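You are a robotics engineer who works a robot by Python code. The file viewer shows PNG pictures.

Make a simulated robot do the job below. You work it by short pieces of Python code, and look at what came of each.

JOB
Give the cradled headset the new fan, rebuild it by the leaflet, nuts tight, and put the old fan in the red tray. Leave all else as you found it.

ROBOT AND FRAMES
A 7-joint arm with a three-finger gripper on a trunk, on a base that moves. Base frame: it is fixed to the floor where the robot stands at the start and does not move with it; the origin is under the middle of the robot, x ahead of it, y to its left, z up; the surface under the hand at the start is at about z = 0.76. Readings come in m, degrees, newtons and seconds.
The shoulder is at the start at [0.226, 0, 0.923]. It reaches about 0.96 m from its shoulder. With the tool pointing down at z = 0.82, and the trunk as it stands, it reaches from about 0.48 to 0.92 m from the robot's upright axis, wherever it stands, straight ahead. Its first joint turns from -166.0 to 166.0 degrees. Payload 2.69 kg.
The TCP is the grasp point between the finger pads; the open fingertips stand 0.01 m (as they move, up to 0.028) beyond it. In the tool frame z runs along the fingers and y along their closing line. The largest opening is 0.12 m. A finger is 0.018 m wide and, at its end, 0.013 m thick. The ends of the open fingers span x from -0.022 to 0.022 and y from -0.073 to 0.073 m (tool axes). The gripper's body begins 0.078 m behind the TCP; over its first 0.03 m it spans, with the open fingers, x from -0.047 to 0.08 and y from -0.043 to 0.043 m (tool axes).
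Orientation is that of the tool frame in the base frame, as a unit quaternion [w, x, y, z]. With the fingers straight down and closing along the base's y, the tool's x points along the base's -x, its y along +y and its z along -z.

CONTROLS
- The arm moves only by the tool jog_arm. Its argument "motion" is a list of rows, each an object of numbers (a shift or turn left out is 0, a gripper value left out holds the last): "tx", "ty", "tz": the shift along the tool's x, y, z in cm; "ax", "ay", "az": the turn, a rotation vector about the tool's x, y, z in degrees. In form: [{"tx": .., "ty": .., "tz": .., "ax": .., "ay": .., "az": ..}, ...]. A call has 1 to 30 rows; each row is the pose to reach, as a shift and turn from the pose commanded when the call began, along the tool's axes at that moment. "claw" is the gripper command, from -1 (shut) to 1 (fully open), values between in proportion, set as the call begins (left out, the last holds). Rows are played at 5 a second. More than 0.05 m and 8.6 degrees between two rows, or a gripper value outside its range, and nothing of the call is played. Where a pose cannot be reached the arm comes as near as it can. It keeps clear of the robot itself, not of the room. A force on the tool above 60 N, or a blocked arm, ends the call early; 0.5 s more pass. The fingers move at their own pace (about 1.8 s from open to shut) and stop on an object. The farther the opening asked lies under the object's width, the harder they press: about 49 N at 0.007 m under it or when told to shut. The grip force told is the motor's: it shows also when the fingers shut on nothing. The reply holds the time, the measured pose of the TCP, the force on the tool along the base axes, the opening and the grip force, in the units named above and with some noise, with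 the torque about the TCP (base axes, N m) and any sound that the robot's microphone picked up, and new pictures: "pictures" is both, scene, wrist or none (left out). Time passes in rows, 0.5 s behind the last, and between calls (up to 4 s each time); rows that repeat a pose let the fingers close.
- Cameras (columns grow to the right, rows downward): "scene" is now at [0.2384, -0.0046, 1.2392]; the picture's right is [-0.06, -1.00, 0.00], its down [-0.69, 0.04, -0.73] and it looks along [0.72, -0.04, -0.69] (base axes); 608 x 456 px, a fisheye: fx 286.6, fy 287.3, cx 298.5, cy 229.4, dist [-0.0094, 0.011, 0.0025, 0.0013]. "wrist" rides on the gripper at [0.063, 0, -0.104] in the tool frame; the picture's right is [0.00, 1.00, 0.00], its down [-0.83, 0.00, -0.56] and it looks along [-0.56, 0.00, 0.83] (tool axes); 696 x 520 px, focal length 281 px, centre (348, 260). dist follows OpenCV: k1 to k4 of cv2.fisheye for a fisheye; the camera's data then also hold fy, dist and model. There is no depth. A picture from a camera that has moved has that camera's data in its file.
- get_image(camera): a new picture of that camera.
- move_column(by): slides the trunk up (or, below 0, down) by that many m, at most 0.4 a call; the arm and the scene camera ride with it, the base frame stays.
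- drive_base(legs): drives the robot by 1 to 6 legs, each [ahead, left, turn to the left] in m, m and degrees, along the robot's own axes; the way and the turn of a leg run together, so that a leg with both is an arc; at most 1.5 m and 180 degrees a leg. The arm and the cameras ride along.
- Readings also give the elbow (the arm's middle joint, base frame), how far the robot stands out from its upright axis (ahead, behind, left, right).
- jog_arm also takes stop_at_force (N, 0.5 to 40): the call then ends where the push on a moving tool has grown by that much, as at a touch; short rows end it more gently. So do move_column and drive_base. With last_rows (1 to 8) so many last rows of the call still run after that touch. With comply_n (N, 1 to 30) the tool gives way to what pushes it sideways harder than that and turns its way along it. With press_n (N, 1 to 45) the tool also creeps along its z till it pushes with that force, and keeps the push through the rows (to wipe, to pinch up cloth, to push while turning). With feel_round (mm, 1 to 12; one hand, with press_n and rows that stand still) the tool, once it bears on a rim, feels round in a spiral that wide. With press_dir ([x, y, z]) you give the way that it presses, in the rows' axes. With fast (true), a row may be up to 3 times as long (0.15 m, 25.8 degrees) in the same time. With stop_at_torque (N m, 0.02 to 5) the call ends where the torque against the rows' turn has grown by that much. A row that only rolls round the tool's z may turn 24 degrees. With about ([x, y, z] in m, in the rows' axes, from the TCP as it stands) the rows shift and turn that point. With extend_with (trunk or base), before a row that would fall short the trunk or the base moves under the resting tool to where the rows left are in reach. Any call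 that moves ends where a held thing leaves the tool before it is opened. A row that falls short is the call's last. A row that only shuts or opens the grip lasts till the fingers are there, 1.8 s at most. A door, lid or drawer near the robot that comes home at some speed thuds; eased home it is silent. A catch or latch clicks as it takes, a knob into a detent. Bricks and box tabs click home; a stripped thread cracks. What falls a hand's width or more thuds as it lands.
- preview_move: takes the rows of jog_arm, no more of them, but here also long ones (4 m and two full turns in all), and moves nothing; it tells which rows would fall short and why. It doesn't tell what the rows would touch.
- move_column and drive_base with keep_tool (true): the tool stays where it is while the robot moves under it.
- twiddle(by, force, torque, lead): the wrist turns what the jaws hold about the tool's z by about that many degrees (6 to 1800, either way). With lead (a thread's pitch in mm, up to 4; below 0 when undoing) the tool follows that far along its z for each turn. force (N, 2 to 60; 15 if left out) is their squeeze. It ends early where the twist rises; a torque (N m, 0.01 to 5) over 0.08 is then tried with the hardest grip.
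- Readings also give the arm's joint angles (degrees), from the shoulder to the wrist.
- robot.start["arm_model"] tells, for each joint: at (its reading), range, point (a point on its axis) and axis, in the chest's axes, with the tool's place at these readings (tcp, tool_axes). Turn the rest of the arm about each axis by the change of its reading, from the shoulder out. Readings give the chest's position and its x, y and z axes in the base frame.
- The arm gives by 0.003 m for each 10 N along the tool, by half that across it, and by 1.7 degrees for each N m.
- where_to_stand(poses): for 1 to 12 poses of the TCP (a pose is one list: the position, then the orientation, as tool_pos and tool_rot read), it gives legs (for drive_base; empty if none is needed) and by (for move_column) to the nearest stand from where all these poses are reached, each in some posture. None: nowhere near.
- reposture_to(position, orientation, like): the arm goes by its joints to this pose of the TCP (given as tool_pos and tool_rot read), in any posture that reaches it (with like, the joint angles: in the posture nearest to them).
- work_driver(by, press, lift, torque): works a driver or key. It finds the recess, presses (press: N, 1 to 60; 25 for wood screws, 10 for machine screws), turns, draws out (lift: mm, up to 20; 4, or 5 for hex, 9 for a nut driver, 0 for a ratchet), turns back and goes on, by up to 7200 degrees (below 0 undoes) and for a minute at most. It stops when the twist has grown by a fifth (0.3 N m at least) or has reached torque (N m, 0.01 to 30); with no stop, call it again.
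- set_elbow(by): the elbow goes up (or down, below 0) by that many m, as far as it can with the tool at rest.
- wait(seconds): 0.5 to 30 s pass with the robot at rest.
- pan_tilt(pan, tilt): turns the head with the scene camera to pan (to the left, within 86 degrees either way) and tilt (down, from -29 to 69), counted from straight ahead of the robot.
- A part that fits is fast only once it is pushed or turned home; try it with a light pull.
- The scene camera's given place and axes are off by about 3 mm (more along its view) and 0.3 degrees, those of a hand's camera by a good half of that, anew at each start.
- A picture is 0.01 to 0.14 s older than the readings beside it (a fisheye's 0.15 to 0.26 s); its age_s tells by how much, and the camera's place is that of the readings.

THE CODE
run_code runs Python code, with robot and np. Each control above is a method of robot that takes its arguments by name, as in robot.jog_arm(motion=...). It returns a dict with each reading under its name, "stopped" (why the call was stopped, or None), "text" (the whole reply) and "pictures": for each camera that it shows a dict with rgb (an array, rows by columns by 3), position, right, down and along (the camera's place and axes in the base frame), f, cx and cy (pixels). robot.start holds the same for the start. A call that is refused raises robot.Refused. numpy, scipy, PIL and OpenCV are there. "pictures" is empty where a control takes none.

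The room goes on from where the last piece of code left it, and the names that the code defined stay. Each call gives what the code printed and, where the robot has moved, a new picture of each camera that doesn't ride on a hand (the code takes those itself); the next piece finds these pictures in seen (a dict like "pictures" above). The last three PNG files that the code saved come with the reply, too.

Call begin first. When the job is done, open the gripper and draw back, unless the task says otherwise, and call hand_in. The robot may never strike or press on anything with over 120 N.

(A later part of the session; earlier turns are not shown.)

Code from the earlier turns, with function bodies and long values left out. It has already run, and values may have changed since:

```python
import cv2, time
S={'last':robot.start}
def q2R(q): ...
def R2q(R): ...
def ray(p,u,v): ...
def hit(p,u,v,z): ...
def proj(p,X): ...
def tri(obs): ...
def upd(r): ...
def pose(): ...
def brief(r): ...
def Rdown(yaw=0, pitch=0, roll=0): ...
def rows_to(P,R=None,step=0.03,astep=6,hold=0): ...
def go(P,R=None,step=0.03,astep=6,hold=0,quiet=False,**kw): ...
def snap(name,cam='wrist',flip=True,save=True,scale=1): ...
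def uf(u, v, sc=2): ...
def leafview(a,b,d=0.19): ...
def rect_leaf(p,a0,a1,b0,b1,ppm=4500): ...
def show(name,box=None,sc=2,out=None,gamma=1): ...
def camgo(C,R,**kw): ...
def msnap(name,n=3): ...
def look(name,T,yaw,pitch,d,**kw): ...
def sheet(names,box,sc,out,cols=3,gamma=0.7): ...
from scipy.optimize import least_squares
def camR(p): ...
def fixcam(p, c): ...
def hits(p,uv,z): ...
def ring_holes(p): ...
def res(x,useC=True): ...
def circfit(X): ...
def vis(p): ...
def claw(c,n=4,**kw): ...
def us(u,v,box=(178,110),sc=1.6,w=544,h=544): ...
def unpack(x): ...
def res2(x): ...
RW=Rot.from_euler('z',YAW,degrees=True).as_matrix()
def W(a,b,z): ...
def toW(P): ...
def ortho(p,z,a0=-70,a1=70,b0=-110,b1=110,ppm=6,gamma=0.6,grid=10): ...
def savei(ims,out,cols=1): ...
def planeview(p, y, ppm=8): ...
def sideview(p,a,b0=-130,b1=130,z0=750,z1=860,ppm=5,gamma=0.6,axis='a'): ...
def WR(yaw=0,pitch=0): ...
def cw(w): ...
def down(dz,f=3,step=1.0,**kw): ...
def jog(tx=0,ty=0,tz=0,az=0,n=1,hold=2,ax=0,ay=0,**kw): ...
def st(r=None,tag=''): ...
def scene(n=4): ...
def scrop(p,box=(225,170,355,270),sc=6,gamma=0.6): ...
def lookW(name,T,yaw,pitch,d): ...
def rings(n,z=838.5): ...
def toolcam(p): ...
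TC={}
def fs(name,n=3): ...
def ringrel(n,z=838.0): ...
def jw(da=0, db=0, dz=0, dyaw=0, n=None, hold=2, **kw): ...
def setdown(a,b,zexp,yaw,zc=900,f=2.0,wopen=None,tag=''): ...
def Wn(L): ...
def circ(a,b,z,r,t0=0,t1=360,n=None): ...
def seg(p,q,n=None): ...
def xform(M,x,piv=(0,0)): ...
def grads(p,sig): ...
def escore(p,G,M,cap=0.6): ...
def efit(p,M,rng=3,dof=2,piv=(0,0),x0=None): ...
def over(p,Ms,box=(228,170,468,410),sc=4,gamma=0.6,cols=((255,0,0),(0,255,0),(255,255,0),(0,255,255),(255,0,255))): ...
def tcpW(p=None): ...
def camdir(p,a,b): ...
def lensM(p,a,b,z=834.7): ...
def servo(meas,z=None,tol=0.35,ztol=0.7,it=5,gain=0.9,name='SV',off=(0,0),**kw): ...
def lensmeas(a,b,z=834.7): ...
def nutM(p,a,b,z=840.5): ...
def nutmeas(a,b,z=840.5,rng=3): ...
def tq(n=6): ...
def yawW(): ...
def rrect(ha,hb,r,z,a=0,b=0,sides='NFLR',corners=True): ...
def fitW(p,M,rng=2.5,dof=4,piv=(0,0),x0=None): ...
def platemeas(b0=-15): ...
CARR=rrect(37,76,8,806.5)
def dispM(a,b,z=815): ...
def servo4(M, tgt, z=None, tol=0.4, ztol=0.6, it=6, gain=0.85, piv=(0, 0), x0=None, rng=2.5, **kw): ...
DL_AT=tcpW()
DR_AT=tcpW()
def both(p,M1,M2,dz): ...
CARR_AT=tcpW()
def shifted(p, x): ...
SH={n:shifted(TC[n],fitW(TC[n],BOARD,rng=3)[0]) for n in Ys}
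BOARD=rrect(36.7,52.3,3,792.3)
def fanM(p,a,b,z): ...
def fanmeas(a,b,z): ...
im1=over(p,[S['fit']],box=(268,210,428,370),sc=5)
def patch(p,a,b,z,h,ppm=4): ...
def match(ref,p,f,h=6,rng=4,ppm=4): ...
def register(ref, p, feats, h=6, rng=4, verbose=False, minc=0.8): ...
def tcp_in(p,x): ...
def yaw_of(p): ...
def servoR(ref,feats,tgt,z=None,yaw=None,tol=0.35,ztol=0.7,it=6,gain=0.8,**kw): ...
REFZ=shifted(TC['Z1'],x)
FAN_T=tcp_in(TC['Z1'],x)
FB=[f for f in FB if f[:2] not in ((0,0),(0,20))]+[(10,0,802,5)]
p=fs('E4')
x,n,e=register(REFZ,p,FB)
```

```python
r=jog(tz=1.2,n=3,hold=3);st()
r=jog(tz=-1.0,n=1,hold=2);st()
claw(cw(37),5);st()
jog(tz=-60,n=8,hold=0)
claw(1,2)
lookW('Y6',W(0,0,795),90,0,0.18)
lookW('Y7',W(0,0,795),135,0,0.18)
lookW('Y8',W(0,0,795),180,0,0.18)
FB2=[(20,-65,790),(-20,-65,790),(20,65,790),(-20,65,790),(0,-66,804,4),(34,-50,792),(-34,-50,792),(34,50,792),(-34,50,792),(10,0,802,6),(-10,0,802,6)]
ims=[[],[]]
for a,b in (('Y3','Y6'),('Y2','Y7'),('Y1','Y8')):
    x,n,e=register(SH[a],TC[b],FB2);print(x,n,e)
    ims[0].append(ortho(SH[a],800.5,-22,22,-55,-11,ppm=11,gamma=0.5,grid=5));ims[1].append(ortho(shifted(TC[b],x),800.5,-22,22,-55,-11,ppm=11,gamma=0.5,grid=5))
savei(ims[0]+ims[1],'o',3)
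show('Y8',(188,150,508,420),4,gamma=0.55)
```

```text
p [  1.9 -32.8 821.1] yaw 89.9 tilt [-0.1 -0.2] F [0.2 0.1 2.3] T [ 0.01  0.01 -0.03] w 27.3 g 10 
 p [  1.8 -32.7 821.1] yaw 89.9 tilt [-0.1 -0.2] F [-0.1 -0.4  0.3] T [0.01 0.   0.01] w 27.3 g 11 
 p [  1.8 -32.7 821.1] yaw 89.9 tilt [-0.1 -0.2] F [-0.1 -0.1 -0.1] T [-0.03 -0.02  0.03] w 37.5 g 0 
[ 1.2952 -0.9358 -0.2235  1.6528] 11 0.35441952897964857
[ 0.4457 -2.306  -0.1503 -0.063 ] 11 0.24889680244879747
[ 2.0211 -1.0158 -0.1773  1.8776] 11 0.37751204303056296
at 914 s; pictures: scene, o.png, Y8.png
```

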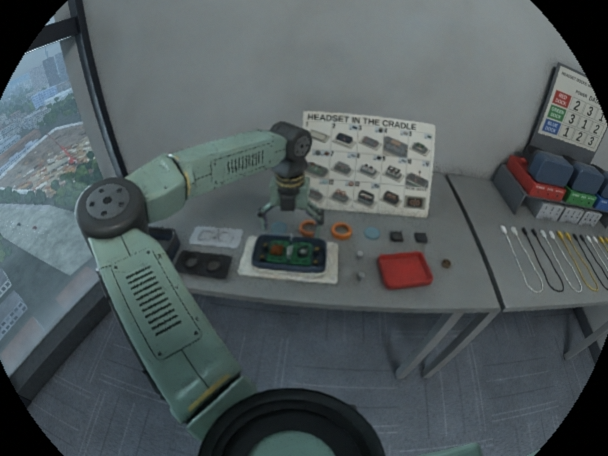

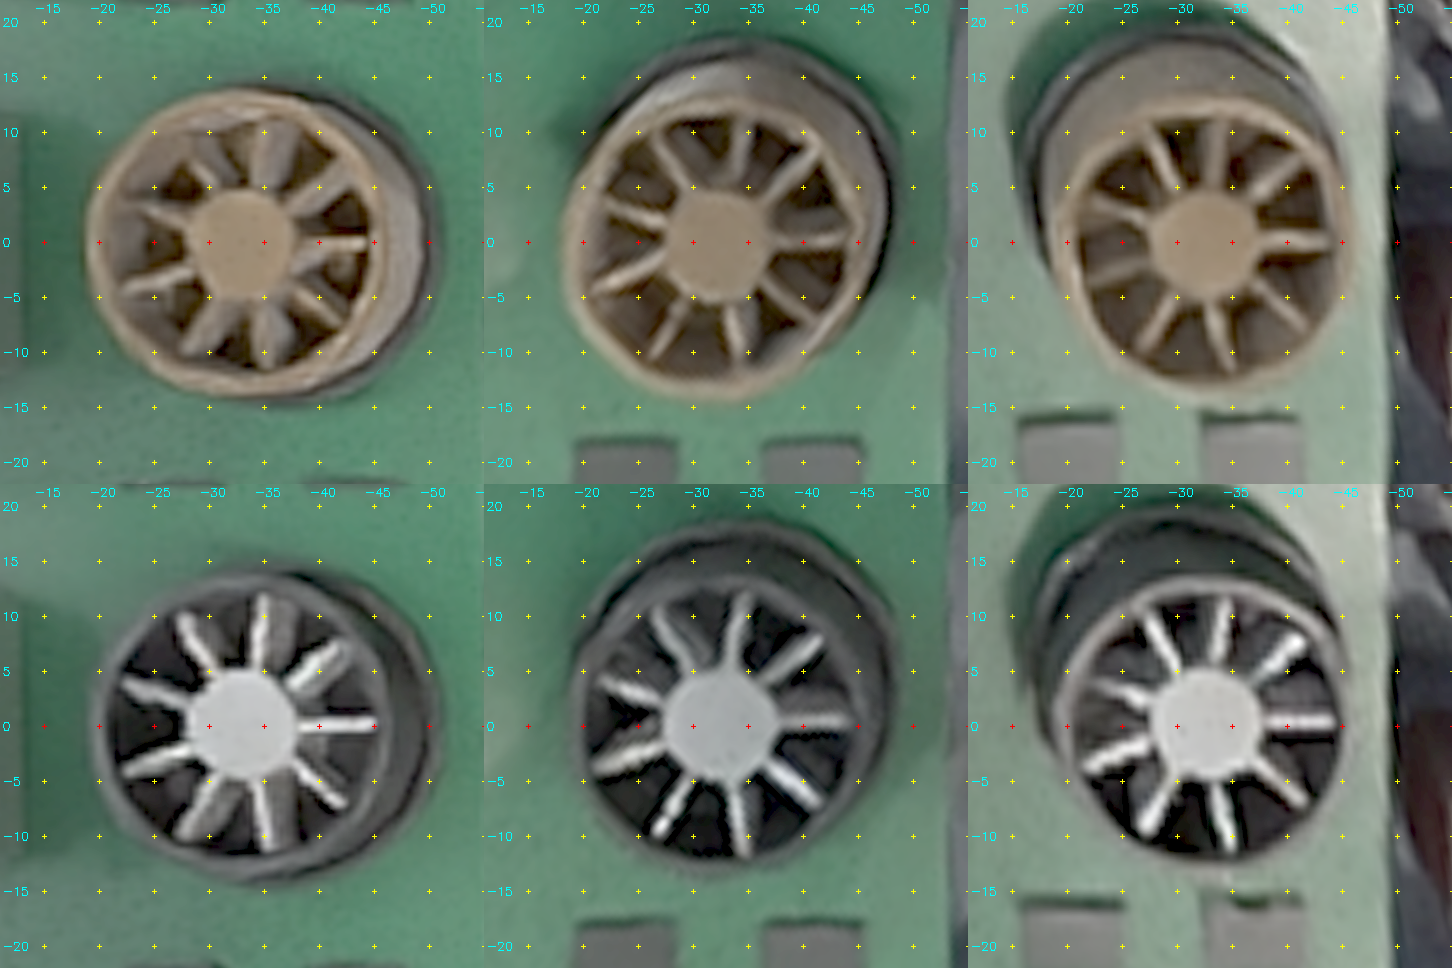

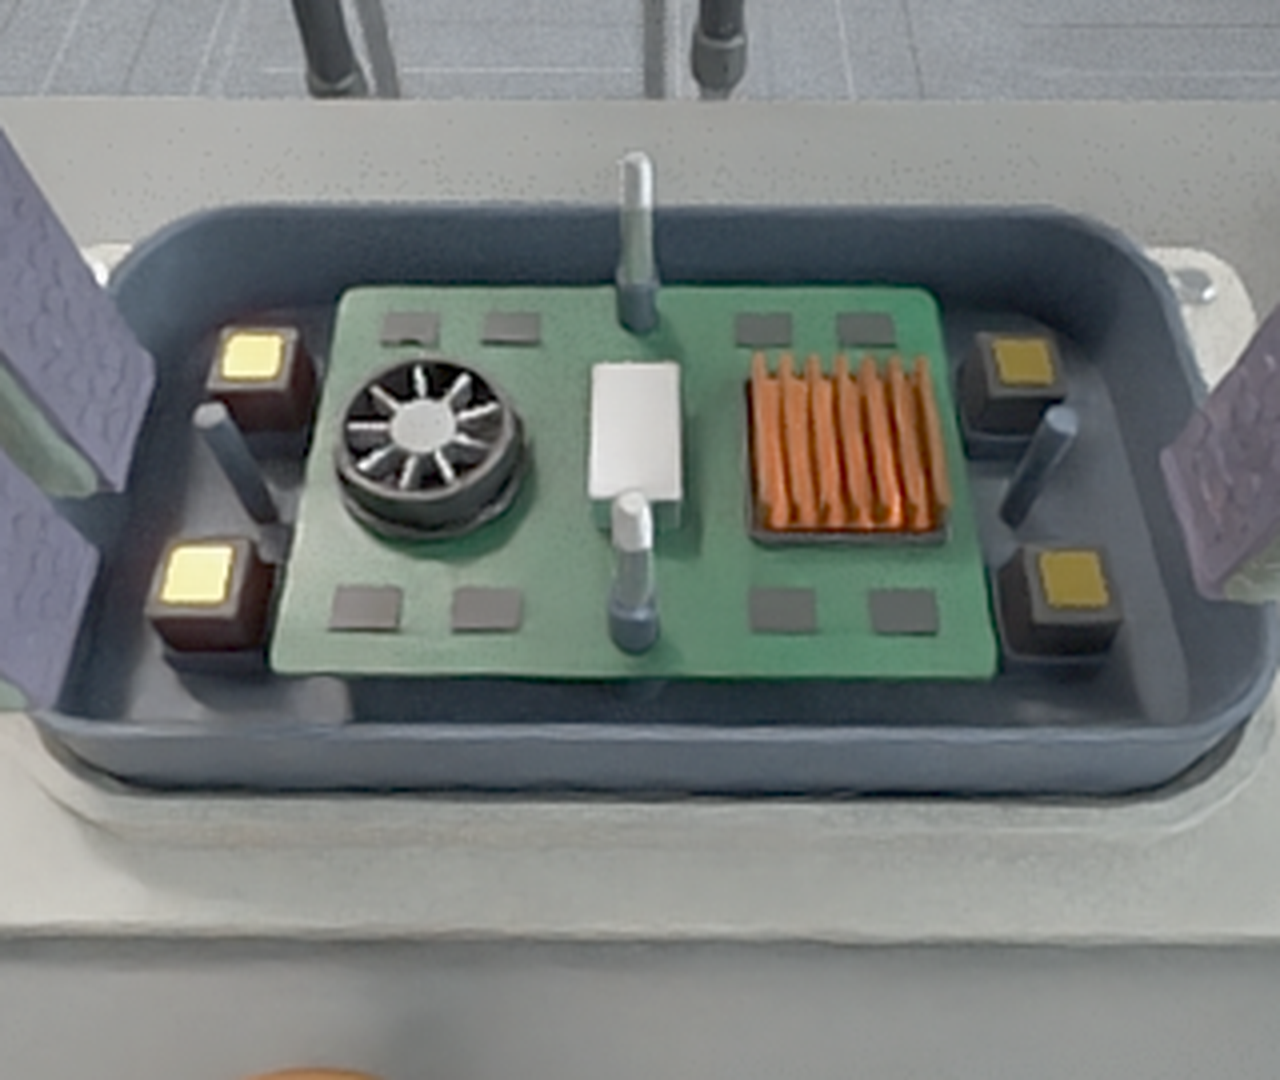

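```python
def offM(M,a,b,z): M=M.copy();M[:,:3]+=[a,b,z];return M
ca,cb=CARR_AT[:2];cz=CARR_AT[2]-836
FC=[(ca+a,cb+b,z+cz) for a,b,z in [(17,50,809),(17,-50,809),(-17,50,809),(30,0,806.5),(-30,0,806.5),(34,73,806.5),(34,-73,806.5),(-34,73,806.5),(-34,-73,806.5)]]
def register(ref,p,feats,h=6,rng=4,verbose=False,minc=0.8):
    obs=[]
    for f in feats:
        m=match(ref,p,f[:3],f[3] if len(f)>3 else h,rng)
        if verbose: print('     ',np.round(f,1),None if m is None else np.round(m,2))
        if m and m[2]>minc: obs.append((np.array(f[:3],float),proj(p,Wn([f[0]+m[0],f[1]+m[1],f[2]]))[0]))
    F=Wn(np.array([o[0] for o in obs]));U=np.array([o[1] for o in obs])
    o=least_squares(lambda x:np.r_[(proj(shifted(p,x),F)-U).ravel()/0.2,x[3]/1.5,x[2]/1.0],np.zeros(4),loss='soft_l1')
    return o.x,len(obs),np.sqrt(np.mean(o.fun[:-2]**2))*0.2
go(W(58,150,895),WR(180),quiet=True,claw=cw(22))
go(W(ca,cb,870),WR(180),quiet=True)
go(W(ca,cb,812),WR(180),quiet=True,step=0.015,hold=2);st()
p=fs('C1');print(register(TC['X5'],p,FC,verbose=True))
T5=tcpW(TC['X5'])
p=servoR(TC['X5'],FC,T5,None,yaw=yaw_of(TC['X5']),it=3,tol=0.6)
p=servoR(TC['X5'],FC,T5,T5[2],yaw=yaw_of(TC['X5']),it=5,tol=0.45,stop_at_force=3)
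claw(cw(6.5),6);st()
p=fs('C2')
sheet(['X3','C2'],(128,150,568,450),2.2,'sh',gamma=0.6)
```

```text
p [ 57.3 223.3 811.6] yaw -179.7 tilt [0.2 0.1] F [-0.4 -0.  -0.1] T [-0.02  0.01  0.03] w 22.3 g 0 
      [ 75.4 273.3 767.8] [-1.01  0.6   0.94]
      [ 75.4 173.3 767.8] [-0.84  0.69  0.87]
      [ 41.4 273.3 767.8] [-0.85  1.04  0.74]
      [ 88.4 223.3 765.3] [-0.71  0.52  0.99]
      [ 28.4 223.3 765.3] [-0.67  0.68  0.98]
      [ 92.4 296.3 765.3] [-0.45  0.72  0.99]
      [ 92.4 150.3 765.3] [-0.98  0.47  0.97]
      [ 24.4 296.3 765.3] [-0.68  0.24  0.98]
      [ 24.4 150.3 765.3] [-1.58  1.76  0.95]
(array([-1.3988,  0.8079, -0.1653,  0.0419]), 8, np.float64(0.5936536101858921))
  rel [0.19 0.35] z 811.8 dyaw -0.37 n 8 e 0.59 F [ 0.  -0.1  0.1]
  rel [-0.03  0.46] z 812.8 dyaw 0.11 n 8 e 0.84 F [ 0.   0.  -0.5]
  rel [-0.05  0.49] z 812.9 dyaw 0.13 n 8 e 0.77 F [ 0.2 -0.1 -0.2]
  rel [-0.03  0.37] z 797.0 dyaw 0.24 n 9 e 0.42 F [0.2 0.3 0.1]
  rel [ 0.18 -0.57] z 795.1 dyaw 0.12 n 9 e 0.48 F [ 0.3  0.3 -0. ]
  rel [-0.84  0.16] z 795.0 dyaw 0.14 n 9 e 0.29 F [ 0.5  0.4 -0.1]
  rel [-0.01  0.3 ] z 795.1 dyaw 0.10 n 9 e 0.17 F [-0.3 -0.3  0.2]
 p [ 58.2 222.  793.9] yaw -179.6 tilt [-0.   0.2] F [-0.2  0.  -0.2] T [-0.02  0.01  0.01] w 10.0 g 30
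at 928 s; pictures: scene, sh.png
```

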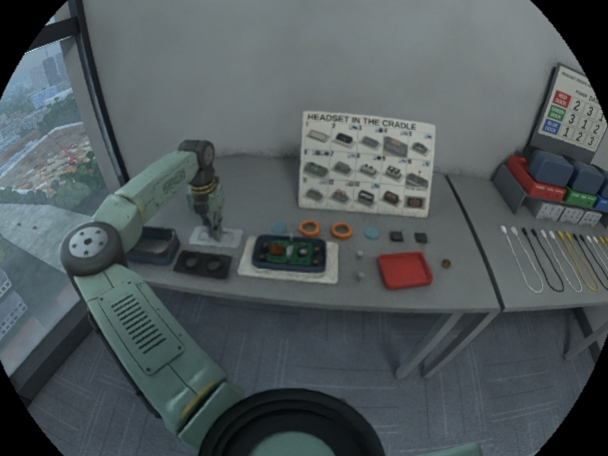

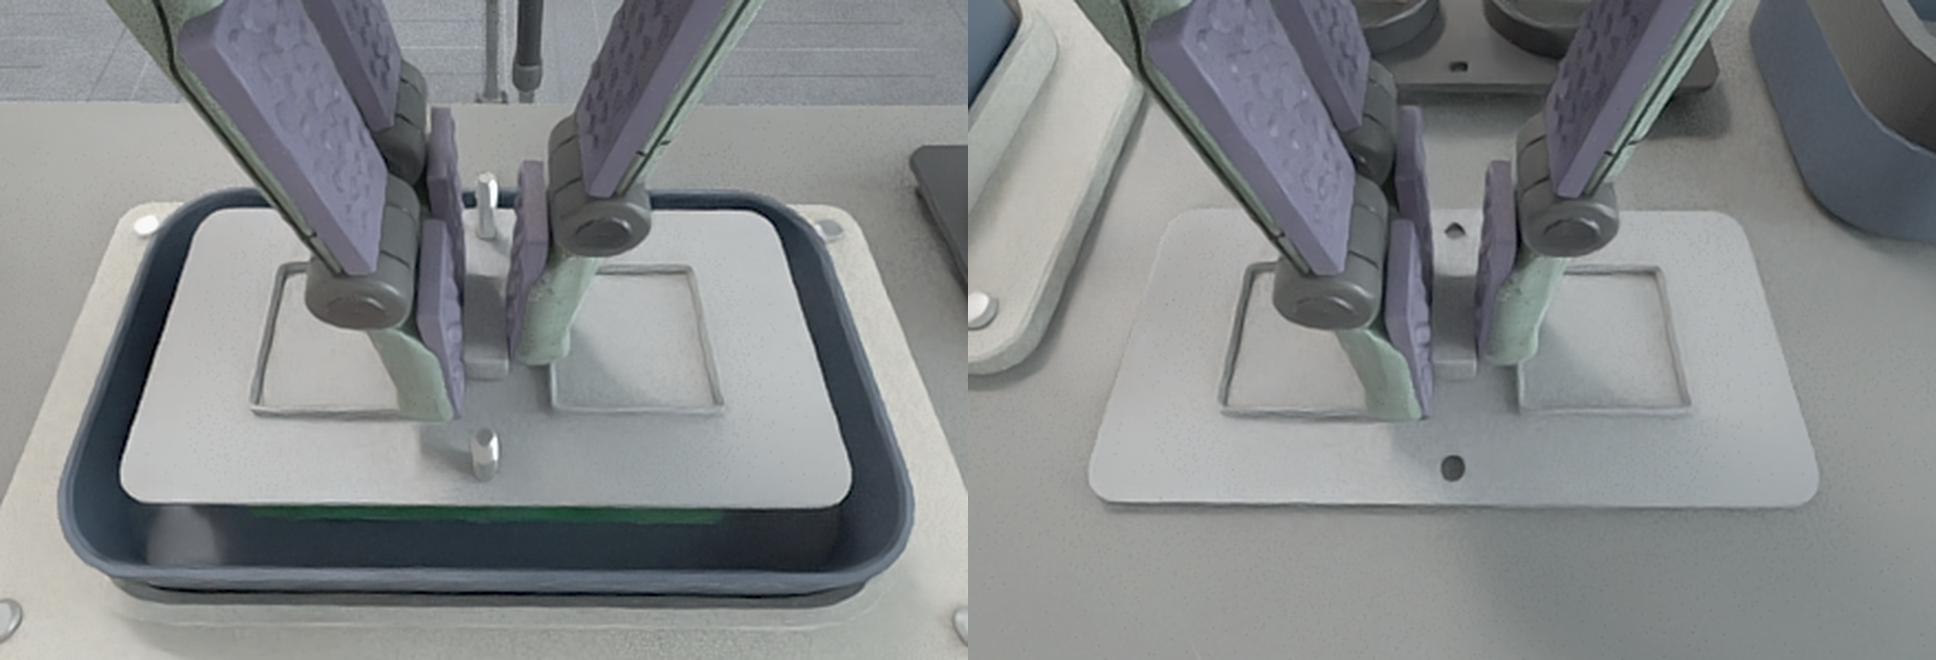

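```python
FH=[(55.3,111,773),(55.3,-111,773),(-55.3,-111,773),(-55.3,111,773),(62,118,771),(62,-118,771),(45,83,799),(45,-83,799),(48,0,799),(-62,-118,771),(-62,118,771)]
R43=TC['X43'];T43=tcpW(R43);Y43=yaw_of(R43)
for n in ('X41','X42','X44','X45','X46'):
    x,k,e=register(R43,TC[n],FH,verbose=(n=='X45'));print(n,tcp_in(TC[n],x),yaw_of(TC[n])-x[2],k,e)
print(T43,Y43)
jog(tz=-12,n=4,hold=0);jog(tz=-85,n=7,hold=0)
go(W(0,-1,892),WR(180),quiet=True,step=0.02)
go(W(0,-1,870),WR(180),quiet=True,step=0.01,hold=2);st()
FH=[f for f in FH if f[0]>0 and f[1]!=0]+[(-62,-118,771),(-62,118,771)]
p=servoR(R43,FH,T43,864,yaw=Y43,it=6,tol=0.35,stop_at_force=3)
savei([over(TC['X46'],[],box=(128,150,568,450),sc=2.2),over(p,[],box=(128,150,568,450),sc=2.2)],'o',2)
```

```text
X41 [ -0.007   -0.8609 843.5176] -179.85712728818186 10 0.196848381186683
X42 [  0.0134  -1.1479 847.1408] -179.90485562373928 9 0.15183376529844408
X44 [  0.9733  -0.8311 855.079 ] -179.88067924259545 9 0.21089256395498152
      [ 55.3 111.  773. ] [-0.4   1.75  0.95]
      [  55.3 -111.   773. ] [-0.31  0.88  0.83]
      [ -55.3 -111.   773. ] [-1.1   1.01  0.89]
      [-55.3 111.  773. ] [-0.23  1.78  0.71]
      [ 62 118 771] [-0.21  1.5   0.99]
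      [  62 -118  771] [-0.48  0.74  0.99]
      [ 45  83 799] [-0.51  1.72  1.  ]
      [ 45 -83 799] [-0.22  0.95  1.  ]
      [ 48   0 799] None
      [ -62 -118  771] [-0.86  0.91  0.97]
      [-62 118 771] [-0.61  1.75  0.97]
X45 [  0.0631  -1.1947 858.8818] -179.897506300708 9 0.20601495959339036
X46 [  0.1325  -0.9276 862.9734] -179.91821354033334 7 0.1629732595473626
[  0.0208  -1.0804 851.    ] -179.92401450384332
 p [  0.   -0.5 869.7] yaw 180.0 tilt [-0.2 -0. ] F [-0.2  0.  -0.4] T [-0.02 -0.    0.04] w 10.0 g 29 
  rel [-0.15  0.13] z 869.5 dyaw 0.20 n 7 e 0.32 F [-0.3  0.1 -0.2]
  rel [-0.12 -0.01] z 865.1 dyaw 0.21 n 7 e 0.29 F [ 0.1 -0.2 -0.2]
  rel [-0.12  0.01] z 865.1 dyaw 0.20 n 7 e 0.30 F [ 0.1  0.1 -0.7]
  rel [-0.28  0.05] z 864.0 dyaw -0.34 n 7 e 0.27 F [ 0.2 -0.2 -0.4]
  rel [0.65 0.13] z 863.8 dyaw -0.34 n 7 e 0.26 F [ 0.  -0.4 -0.6]
  rel [ 0.84 -0.2 ] z 864.5 dyaw 0.18 n 8 e 0.36 F [-0.1  0.  -0.3]
at 942 s; pictures: scene, o.png
```

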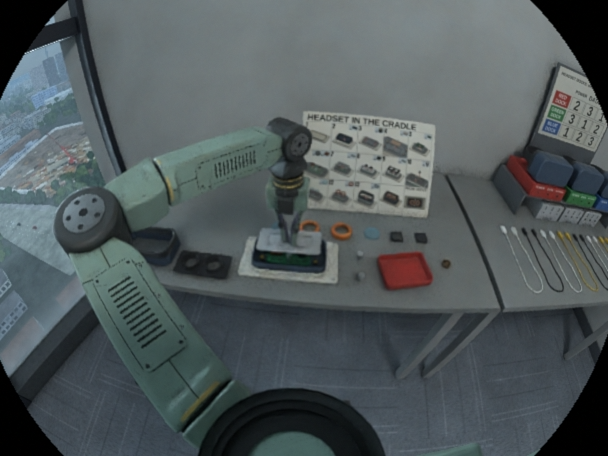

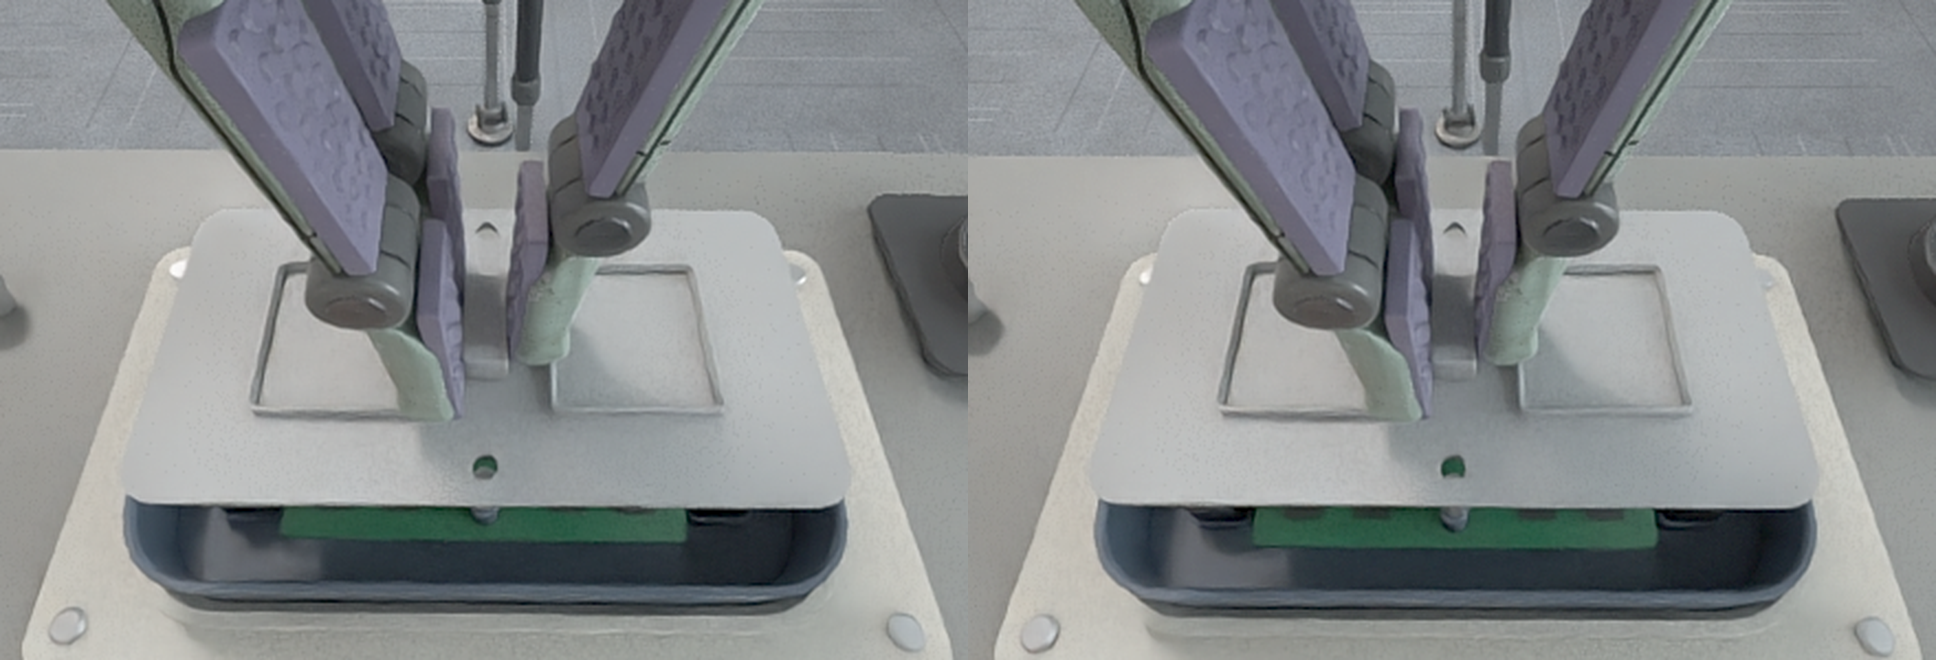

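```python
p=servoR(R43,FH,T43,None,it=4,tol=0.4,stop_at_force=3)
r=down(13,2.5,0.6);st()
p=fs('C3');x,k,e=register(R43,p,FH);print(tcp_in(p,x),k,e)
if not r['stopped']:
    r=down(22,2.5,0.8);st()
    p=fs('C4');x,k,e=register(R43,p,FH);print(tcp_in(p,x),k,e)
    x,k,e=register(R43,TC['X3'],FH);print('orig',tcp_in(TC['X3'],x),k,e)
savei([over(TC['C3'],[],box=(128,150,568,450),sc=2.2),over(p,[],box=(128,150,568,450),sc=2.2)],'o',2)
```

```text
rel [ 0.86 -0.13] z 864.5 dyaw 0.00 n 8 e 0.40 F [ 0.4  0.2 -0.6]
  rel [ 0.85 -0.21] z 864.5 dyaw 0.00 n 8 e 0.36 F [-0.1 -0.  -0.3]
  rel [-0.15 -0.35] z 864.4 dyaw 0.00 n 8 e 0.35 F [ 0.1 -0.4 -0.2]
 p [  1.   -1.8 852.8] yaw 180.0 tilt [-0.2 -0.1] F [ 0.6  0.3 -0.9] T [ 0.01  0.01 -0.02] w 10.0 g 29 
[  0.8242  -0.5138 851.2928] 8 0.22174785653006768
 p [  1.2  -2.3 835.5] yaw 180.0 tilt [-0.1 -0.1] F [-0.2 -0.   0. ] T [ 0.01 -0.06  0.  ] w 10.0 g 29 stopped in row 25: the force on the tool changed by as much as was asked; the commanded pose now lies on the row's line, as far along as the tool got
[  0.6882  -1.003  834.9219] 8 0.3464439177082914
orig [ -0.1199  -1.1528 834.8244] 8 0.18689248477179493
at 956 s; pictures: scene, o.png
```

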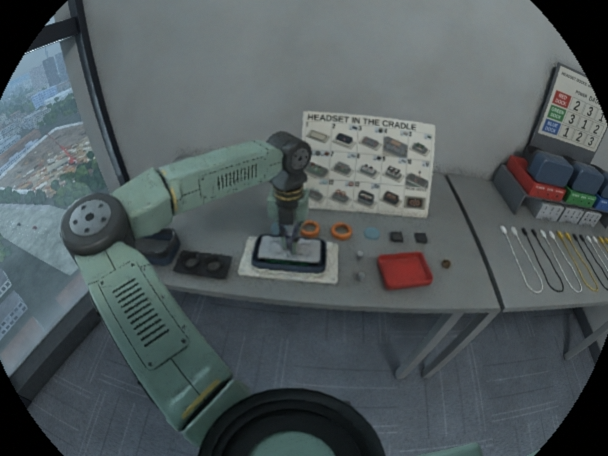

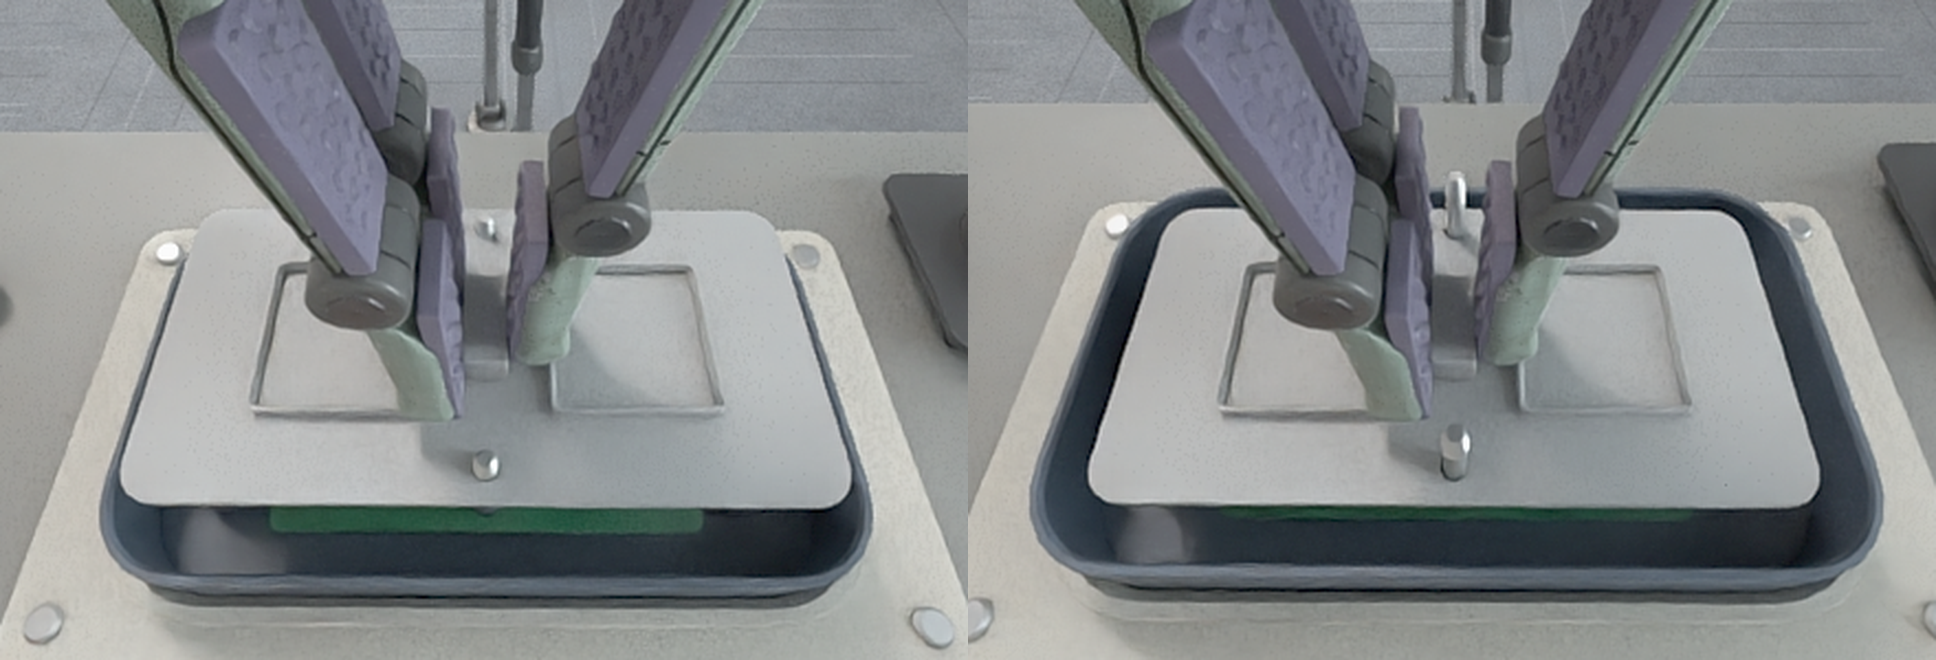

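```python
claw(cw(22),5);st()
jog(tz=-60,n=6,hold=0)
go(W(40,-100,900),WR(135),quiet=True,claw=cw(46))
def pick_ref(refname,feats,w_open,w_grip,yaw,dz_hover=18,zc=890,tol=0.45):
    ref=TC[refname];T=tcpW(ref)
    go(W(T[0],T[1],zc),WR(yaw),quiet=True,claw=cw(w_open))
    go(W(T[0],T[1],T[2]+dz_hover),WR(yaw),quiet=True,step=0.015,hold=2)
    servoR(ref,feats,T,None,yaw=yaw_of(ref),it=2,tol=0.8)
    jw(0,0,T[2]-tcpW()[2],stop_at_force=3);
    servoR(ref,feats,T,T[2],it=4,tol=tol,ztol=0.9,stop_at_force=3)
    claw(cw(w_grip),6);st()
def dfeats(T): return [(T[0]+a,T[1]+b,T[2]-20.5,5) for a,b in ((15,15),(-15,15),(15,-16),(-15,-16))]+[(T[0],T[1],T[2]-20.5,19)]
pick_ref('D5',dfeats(DL_AT),46,31.5,90)
p=fs('C5')
sheet(['D3','C5'],(268,210,428,370),5,'sh',gamma=0.6)
```

```text
p [  1.3  -2.4 835.6] yaw 180.0 tilt [-0.1 -0.1] F [-0.  -0.1  0.1] T [ 0.01  0.01 -0.03] w 22.5 g 0 
  rel [0.06 1.89] z 812.7 dyaw 0.22 n 5 e 1.79 F [ 0.4 -0.2  0.1]
  rel [0.14 1.08] z 812.7 dyaw -0.15 n 5 e 1.82 F [ 0.2  0.3 -0.1]
  rel [-0.48  1.69] z 795.0 dyaw 0.00 n 5 e 0.49 F [-0.  -0.1 -0. ]
  rel [-0.3  -0.63] z 792.3 dyaw 0.00 n 5 e 0.11 F [ 0.1  0.  -0.2]
  rel [0.5 0.4] z 792.6 dyaw 0.00 n 5 e 0.12 F [0.  0.2 0.1]
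  rel [0.45 0.45] z 792.6 dyaw 0.00 n 5 e 0.11 F [0.1 0.1 0. ]
 p [ 113.7 -299.   791.4] yaw 90.3 tilt [ 0.4 -0.2] F [ 0.  -0.1  0.3] T [ 0.03  0.   -0.02] w 33.7 g 11
at 975 s; pictures: scene, sh.png
```

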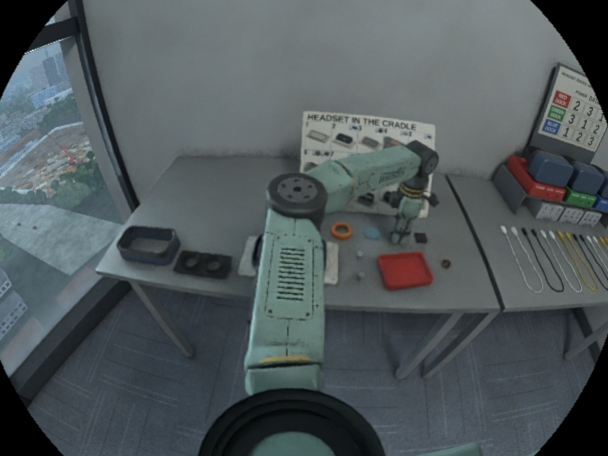

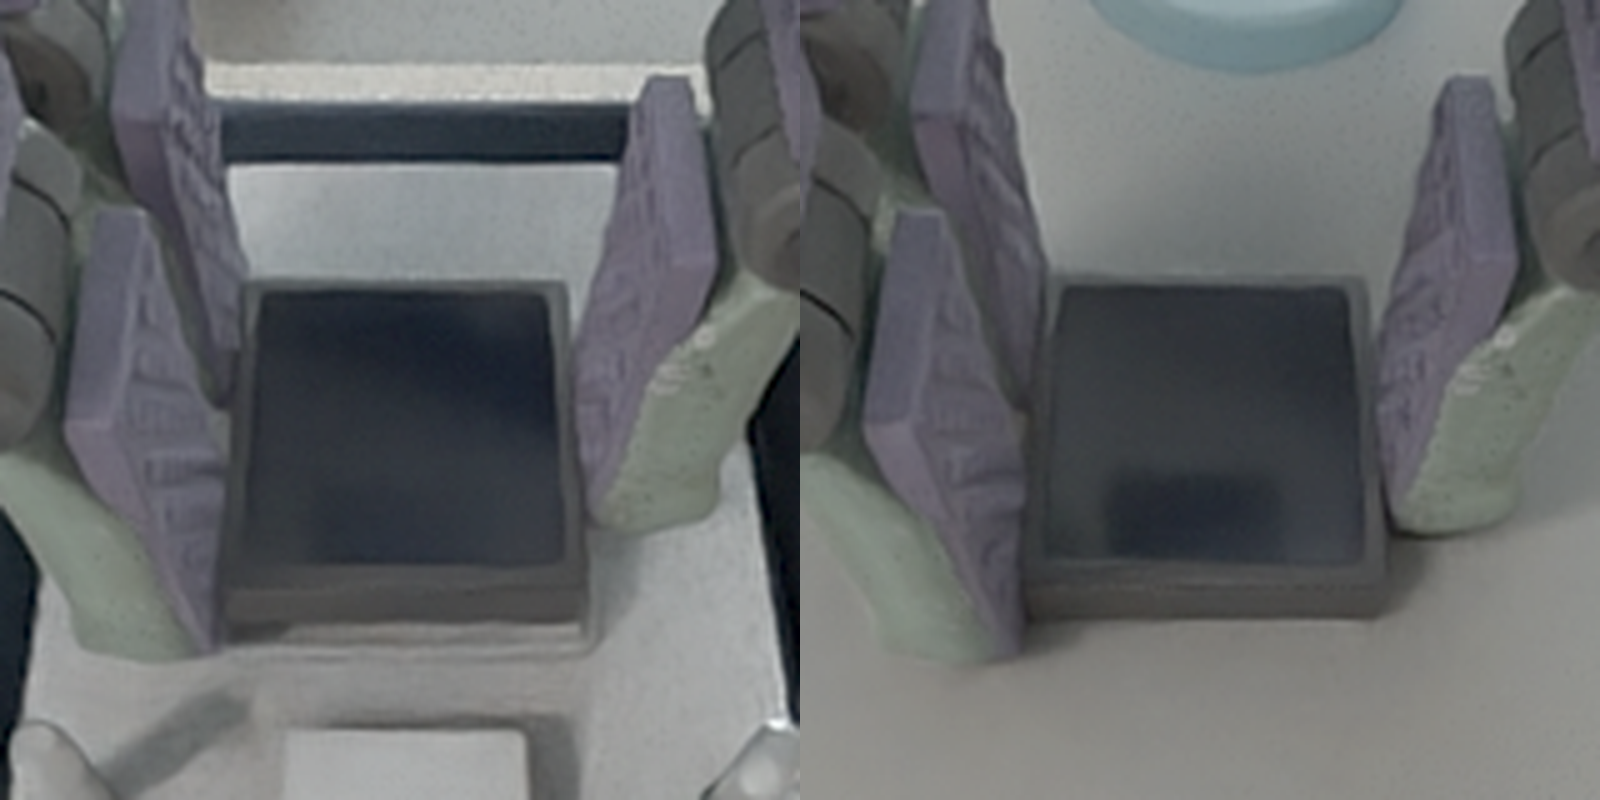

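```python
CH=np.r_[CARR,rrect(11,5,.5,815.7,corners=False),rrect(11,5,.5,815.7,corners=False)]
def tcp_edge(p,M,rng=2.5):
    x,s=efit(p,M,rng=rng,dof=4);S['fit']=xform(M,x);return tcp_in(p,x),yaw_of(p)-x[2],s
for n in ('D1','D2','D3','D6'): print(n,*tcp_edge(TC[n],CH))
x,s=fitW(TC['D2'],CH);RD2=shifted(TC['D2'],x);TD2=tcp_in(TC['D2'],x);YD2=yaw_of(TC['D2'])-x[2]
FD=[(10,0,815.7,7),(-10,0,815.7,7),(37,-20,806.5,5),(-37,-20,806.5,5)]
def servoE(M,tgt,z=None,yaw=None,tol=0.35,ztol=0.7,it=6,**kw):
    for i in range(it):
        p=fs('SV',2);t,y,s=tcp_edge(p,M,3);rel=np.array(tgt[:2])-t[:2];dz=0 if z is None else z-t[2]
        dy=0 if yaw is None else (yaw-y+180)%360-180
        print('  rel',rel.round(2),'z %.1f dyaw %.2f s %.2f'%(t[2],dy,s),'F',np.round(S['last'].get('mean force'),1));S['t']=t
        if (np.abs(rel).max()<tol and abs(dz)<ztol and abs(dy)<0.4) or i==it-1: return p
        g=0.8 if np.abs(rel).max()>1 else 0.6
        r=jw(rel[0]*g,rel[1]*g,dz*(0.9 if abs(dz)>3 else 0.7) if abs(dz)>=ztol else 0,dy*0.7 if abs(dy)>0.3 else 0,**kw)
        if r['stopped']: st();return fs('SV',2)
jog(tz=-10,n=3,hold=0);jog(tz=-85,n=7,hold=0)
go(W(0,32,885),WR(90),quiet=True,step=0.025)
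go(W(0,32,850),WR(90),quiet=True,step=0.012,hold=2);st()
tgt=TD2+[0,-0.4,0]
p=servoE(CH,tgt,None,YD2,it=2)
p=servoE(CH,tgt,TD2[2]+5,YD2,it=7,ztol=1.2,stop_at_force=3)
savei([over(TC['D3'],[],box=(228,170,468,450),sc=3.5),over(p,[S['fit']],box=(228,170,468,450),sc=3.5)],'o',2)
```

```text
D1 [ -0.9633  32.2423 848.8333] 90.35886721210474 1.9424963191371196
D2 [  0.1479  32.5116 836.1312] 89.63755947393062 1.9115403817044985
D3 [ -0.0313  32.4986 841.0947] 89.77311256500877 1.9593453849609594
D6 [ -0.0062 -32.7486 835.8179] 90.23098443557072 2.6311792163828382
 p [  2.6  31.1 851.7] yaw 89.7 tilt [-0.4  0. ] F [-0.2 -0.1 -0.6] T [-0.01 -0.   -0.04] w 33.7 g 10 
  rel [-1.14  0.57] z 851.9 dyaw -0.18 s 1.82 F [ 0.4 -0.2 -0.5]
  rel [-0.09 -0.4 ] z 852.0 dyaw -0.16 s 1.83 F [ 0.5  0.  -0.3]
  rel [-0.08 -0.39] z 852.0 dyaw -0.16 s 1.84 F [ 0.2 -0.1  0. ]
  rel [0.62 0.56] z 842.2 dyaw 0.08 s 1.88 F [-0.5 -0.2  0.2]
  rel [-0.22  0.56] z 842.2 dyaw -0.11 s 1.93 F [ 0.1 -0.1 -0.4]
  rel [-0.07 -0.5 ] z 842.0 dyaw -0.14 s 1.94 F [ 0.  0. -0.]
  rel [-0.08 -0.51] z 841.9 dyaw -0.15 s 1.93 F [-0.1 -0.1  0.3]
  rel [-0.09 -0.52] z 842.0 dyaw -0.13 s 1.94 F [-0.2 -0.  -0.4]
  rel [-0.09 -0.53] z 841.9 dyaw -0.14 s 1.92 F [ 0.1 -0.3 -0.5]
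at 992 s; pictures: scene, o.png
```

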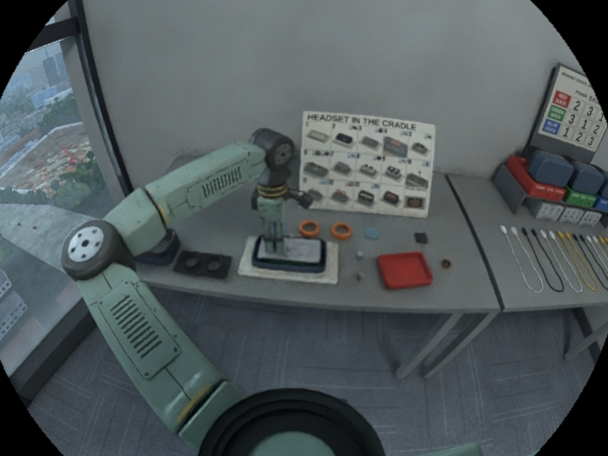

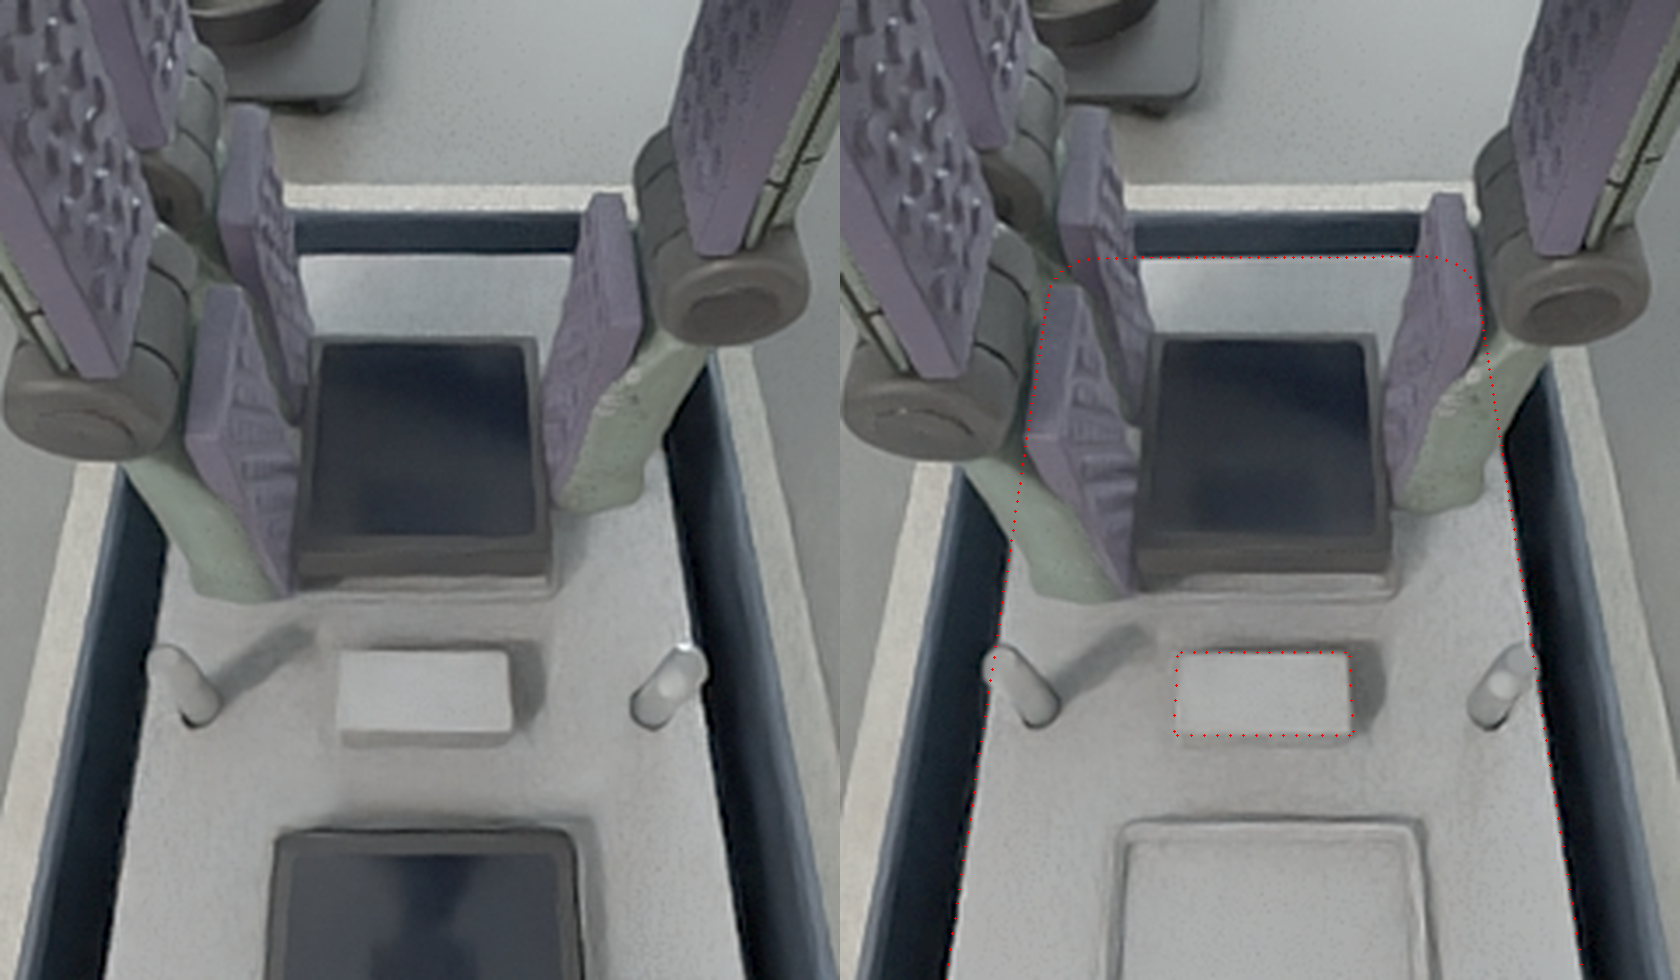

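```python
r=down(9,1.8,0.4);st()
p=fs('C6');print(tcp_edge(p,CH),TD2)
sheet(['D2','C6'],(268,230,428,390),5,'sh',gamma=0.6)
```

```text
p [  1.4  32.9 835.7] yaw 89.9 tilt [-0.3  0.1] F [-0.2  0.4 -0.3] T [0.01 0.   0.05] w 33.7 g 11 stopped in row 18: the force on the tool changed by as much as was asked; the commanded pose now lies on the row's line, as far along as the tool got
(array([ -0.3059,  32.0627, 836.5264]), np.float64(90.152248825313), np.float64(1.9127257344647375)) [  0.1479  32.5116 836.1312]
at 997 s; pictures: scene, sh.png
```

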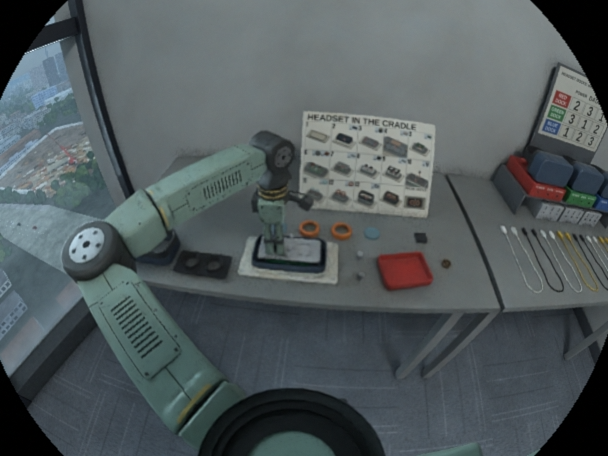

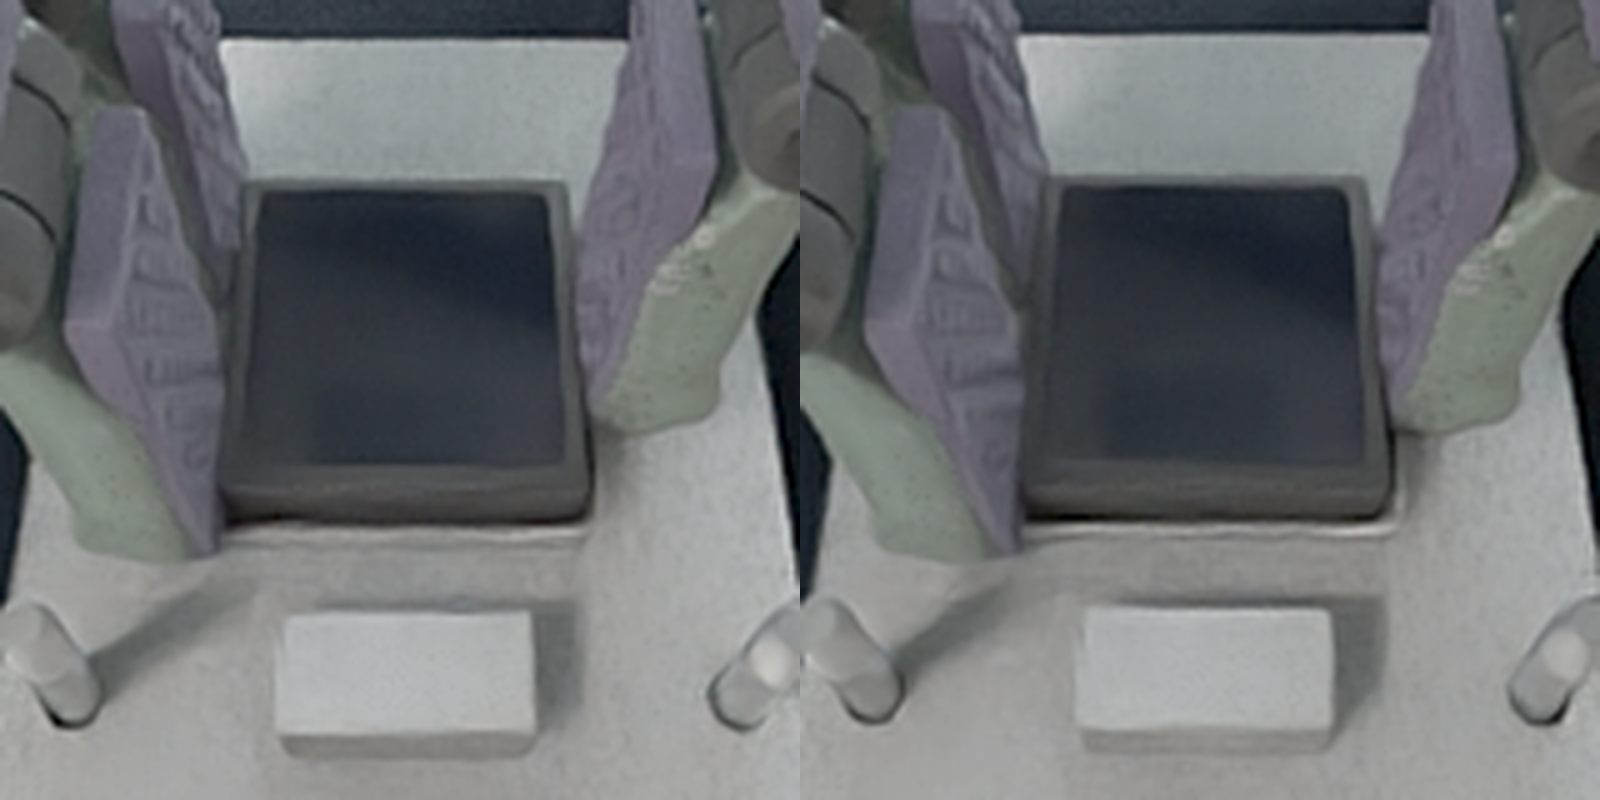

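```python
jog(tz=0.5,hold=2);st()
claw(cw(46),5);st()
jog(tz=-60,n=6,hold=0)
pick_ref('D7',dfeats(DR_AT),46,31.5,90)
p=fs('C7')
sheet(['D6','C7'],(268,210,428,370),5,'sh',gamma=0.6)
TD6,YD6,_=tcp_edge(TC['D6'],CH)
jog(tz=-10,n=3,hold=0);jog(tz=-85,n=7,hold=0)
go(W(0,-33,885),WR(90),quiet=True,step=0.025)
go(W(0,-33,850),WR(90),quiet=True,step=0.012,hold=2);st()
fs('C8')
```

```text
p [  1.4  32.9 835.7] yaw 89.9 tilt [-0.3  0.1] F [-0.3  0.2 -0.1] T [ 0.   -0.01  0.01] w 33.7 g 12 
 p [  1.4  32.9 835.7] yaw 89.9 tilt [-0.3  0.1] F [0.2 0.1 0.2] T [-0.01 -0.   -0.01] w 45.6 g 0 
  rel [0.69 0.04] z 811.2 dyaw 0.43 n 5 e 0.76 F [ 0.2  0.2 -0.1]
  rel [0.65 0.07] z 811.3 dyaw -0.11 n 5 e 0.76 F [-0.4 -0.5 -0. ]
  rel [-0.13 -0.42] z 790.7 dyaw 0.00 n 5 e 0.11 F [0.4 0.1 0.1]
  rel [-1.07 -0.7 ] z 791.2 dyaw 0.00 n 5 e 0.44 F [-0.1  0.3  0.1]
  rel [-0.21  0.61] z 792.0 dyaw 0.00 n 5 e 0.17 F [-0.2 -0.2  0.2]
  rel [-0.11 -0.31] z 791.8 dyaw 0.00 n 5 e 0.14 F [-0.2 -0.2 -0.2]
 p [ 116.4 -374.6  792.7] yaw 90.6 tilt [ 0.3 -0.1] F [ 0.1 -0.1 -0.3] T [-0.    0.02 -0.01] w 33.9 g 14 
 p [ -0.4 -31.5 850.8] yaw 90.1 tilt [0.1 0.1] F [ 0.  -0.4 -0.2] T [ 0.   -0.03  0.  ] w 33.9 g 14
at 1023 s; pictures: scene, sh.png
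```

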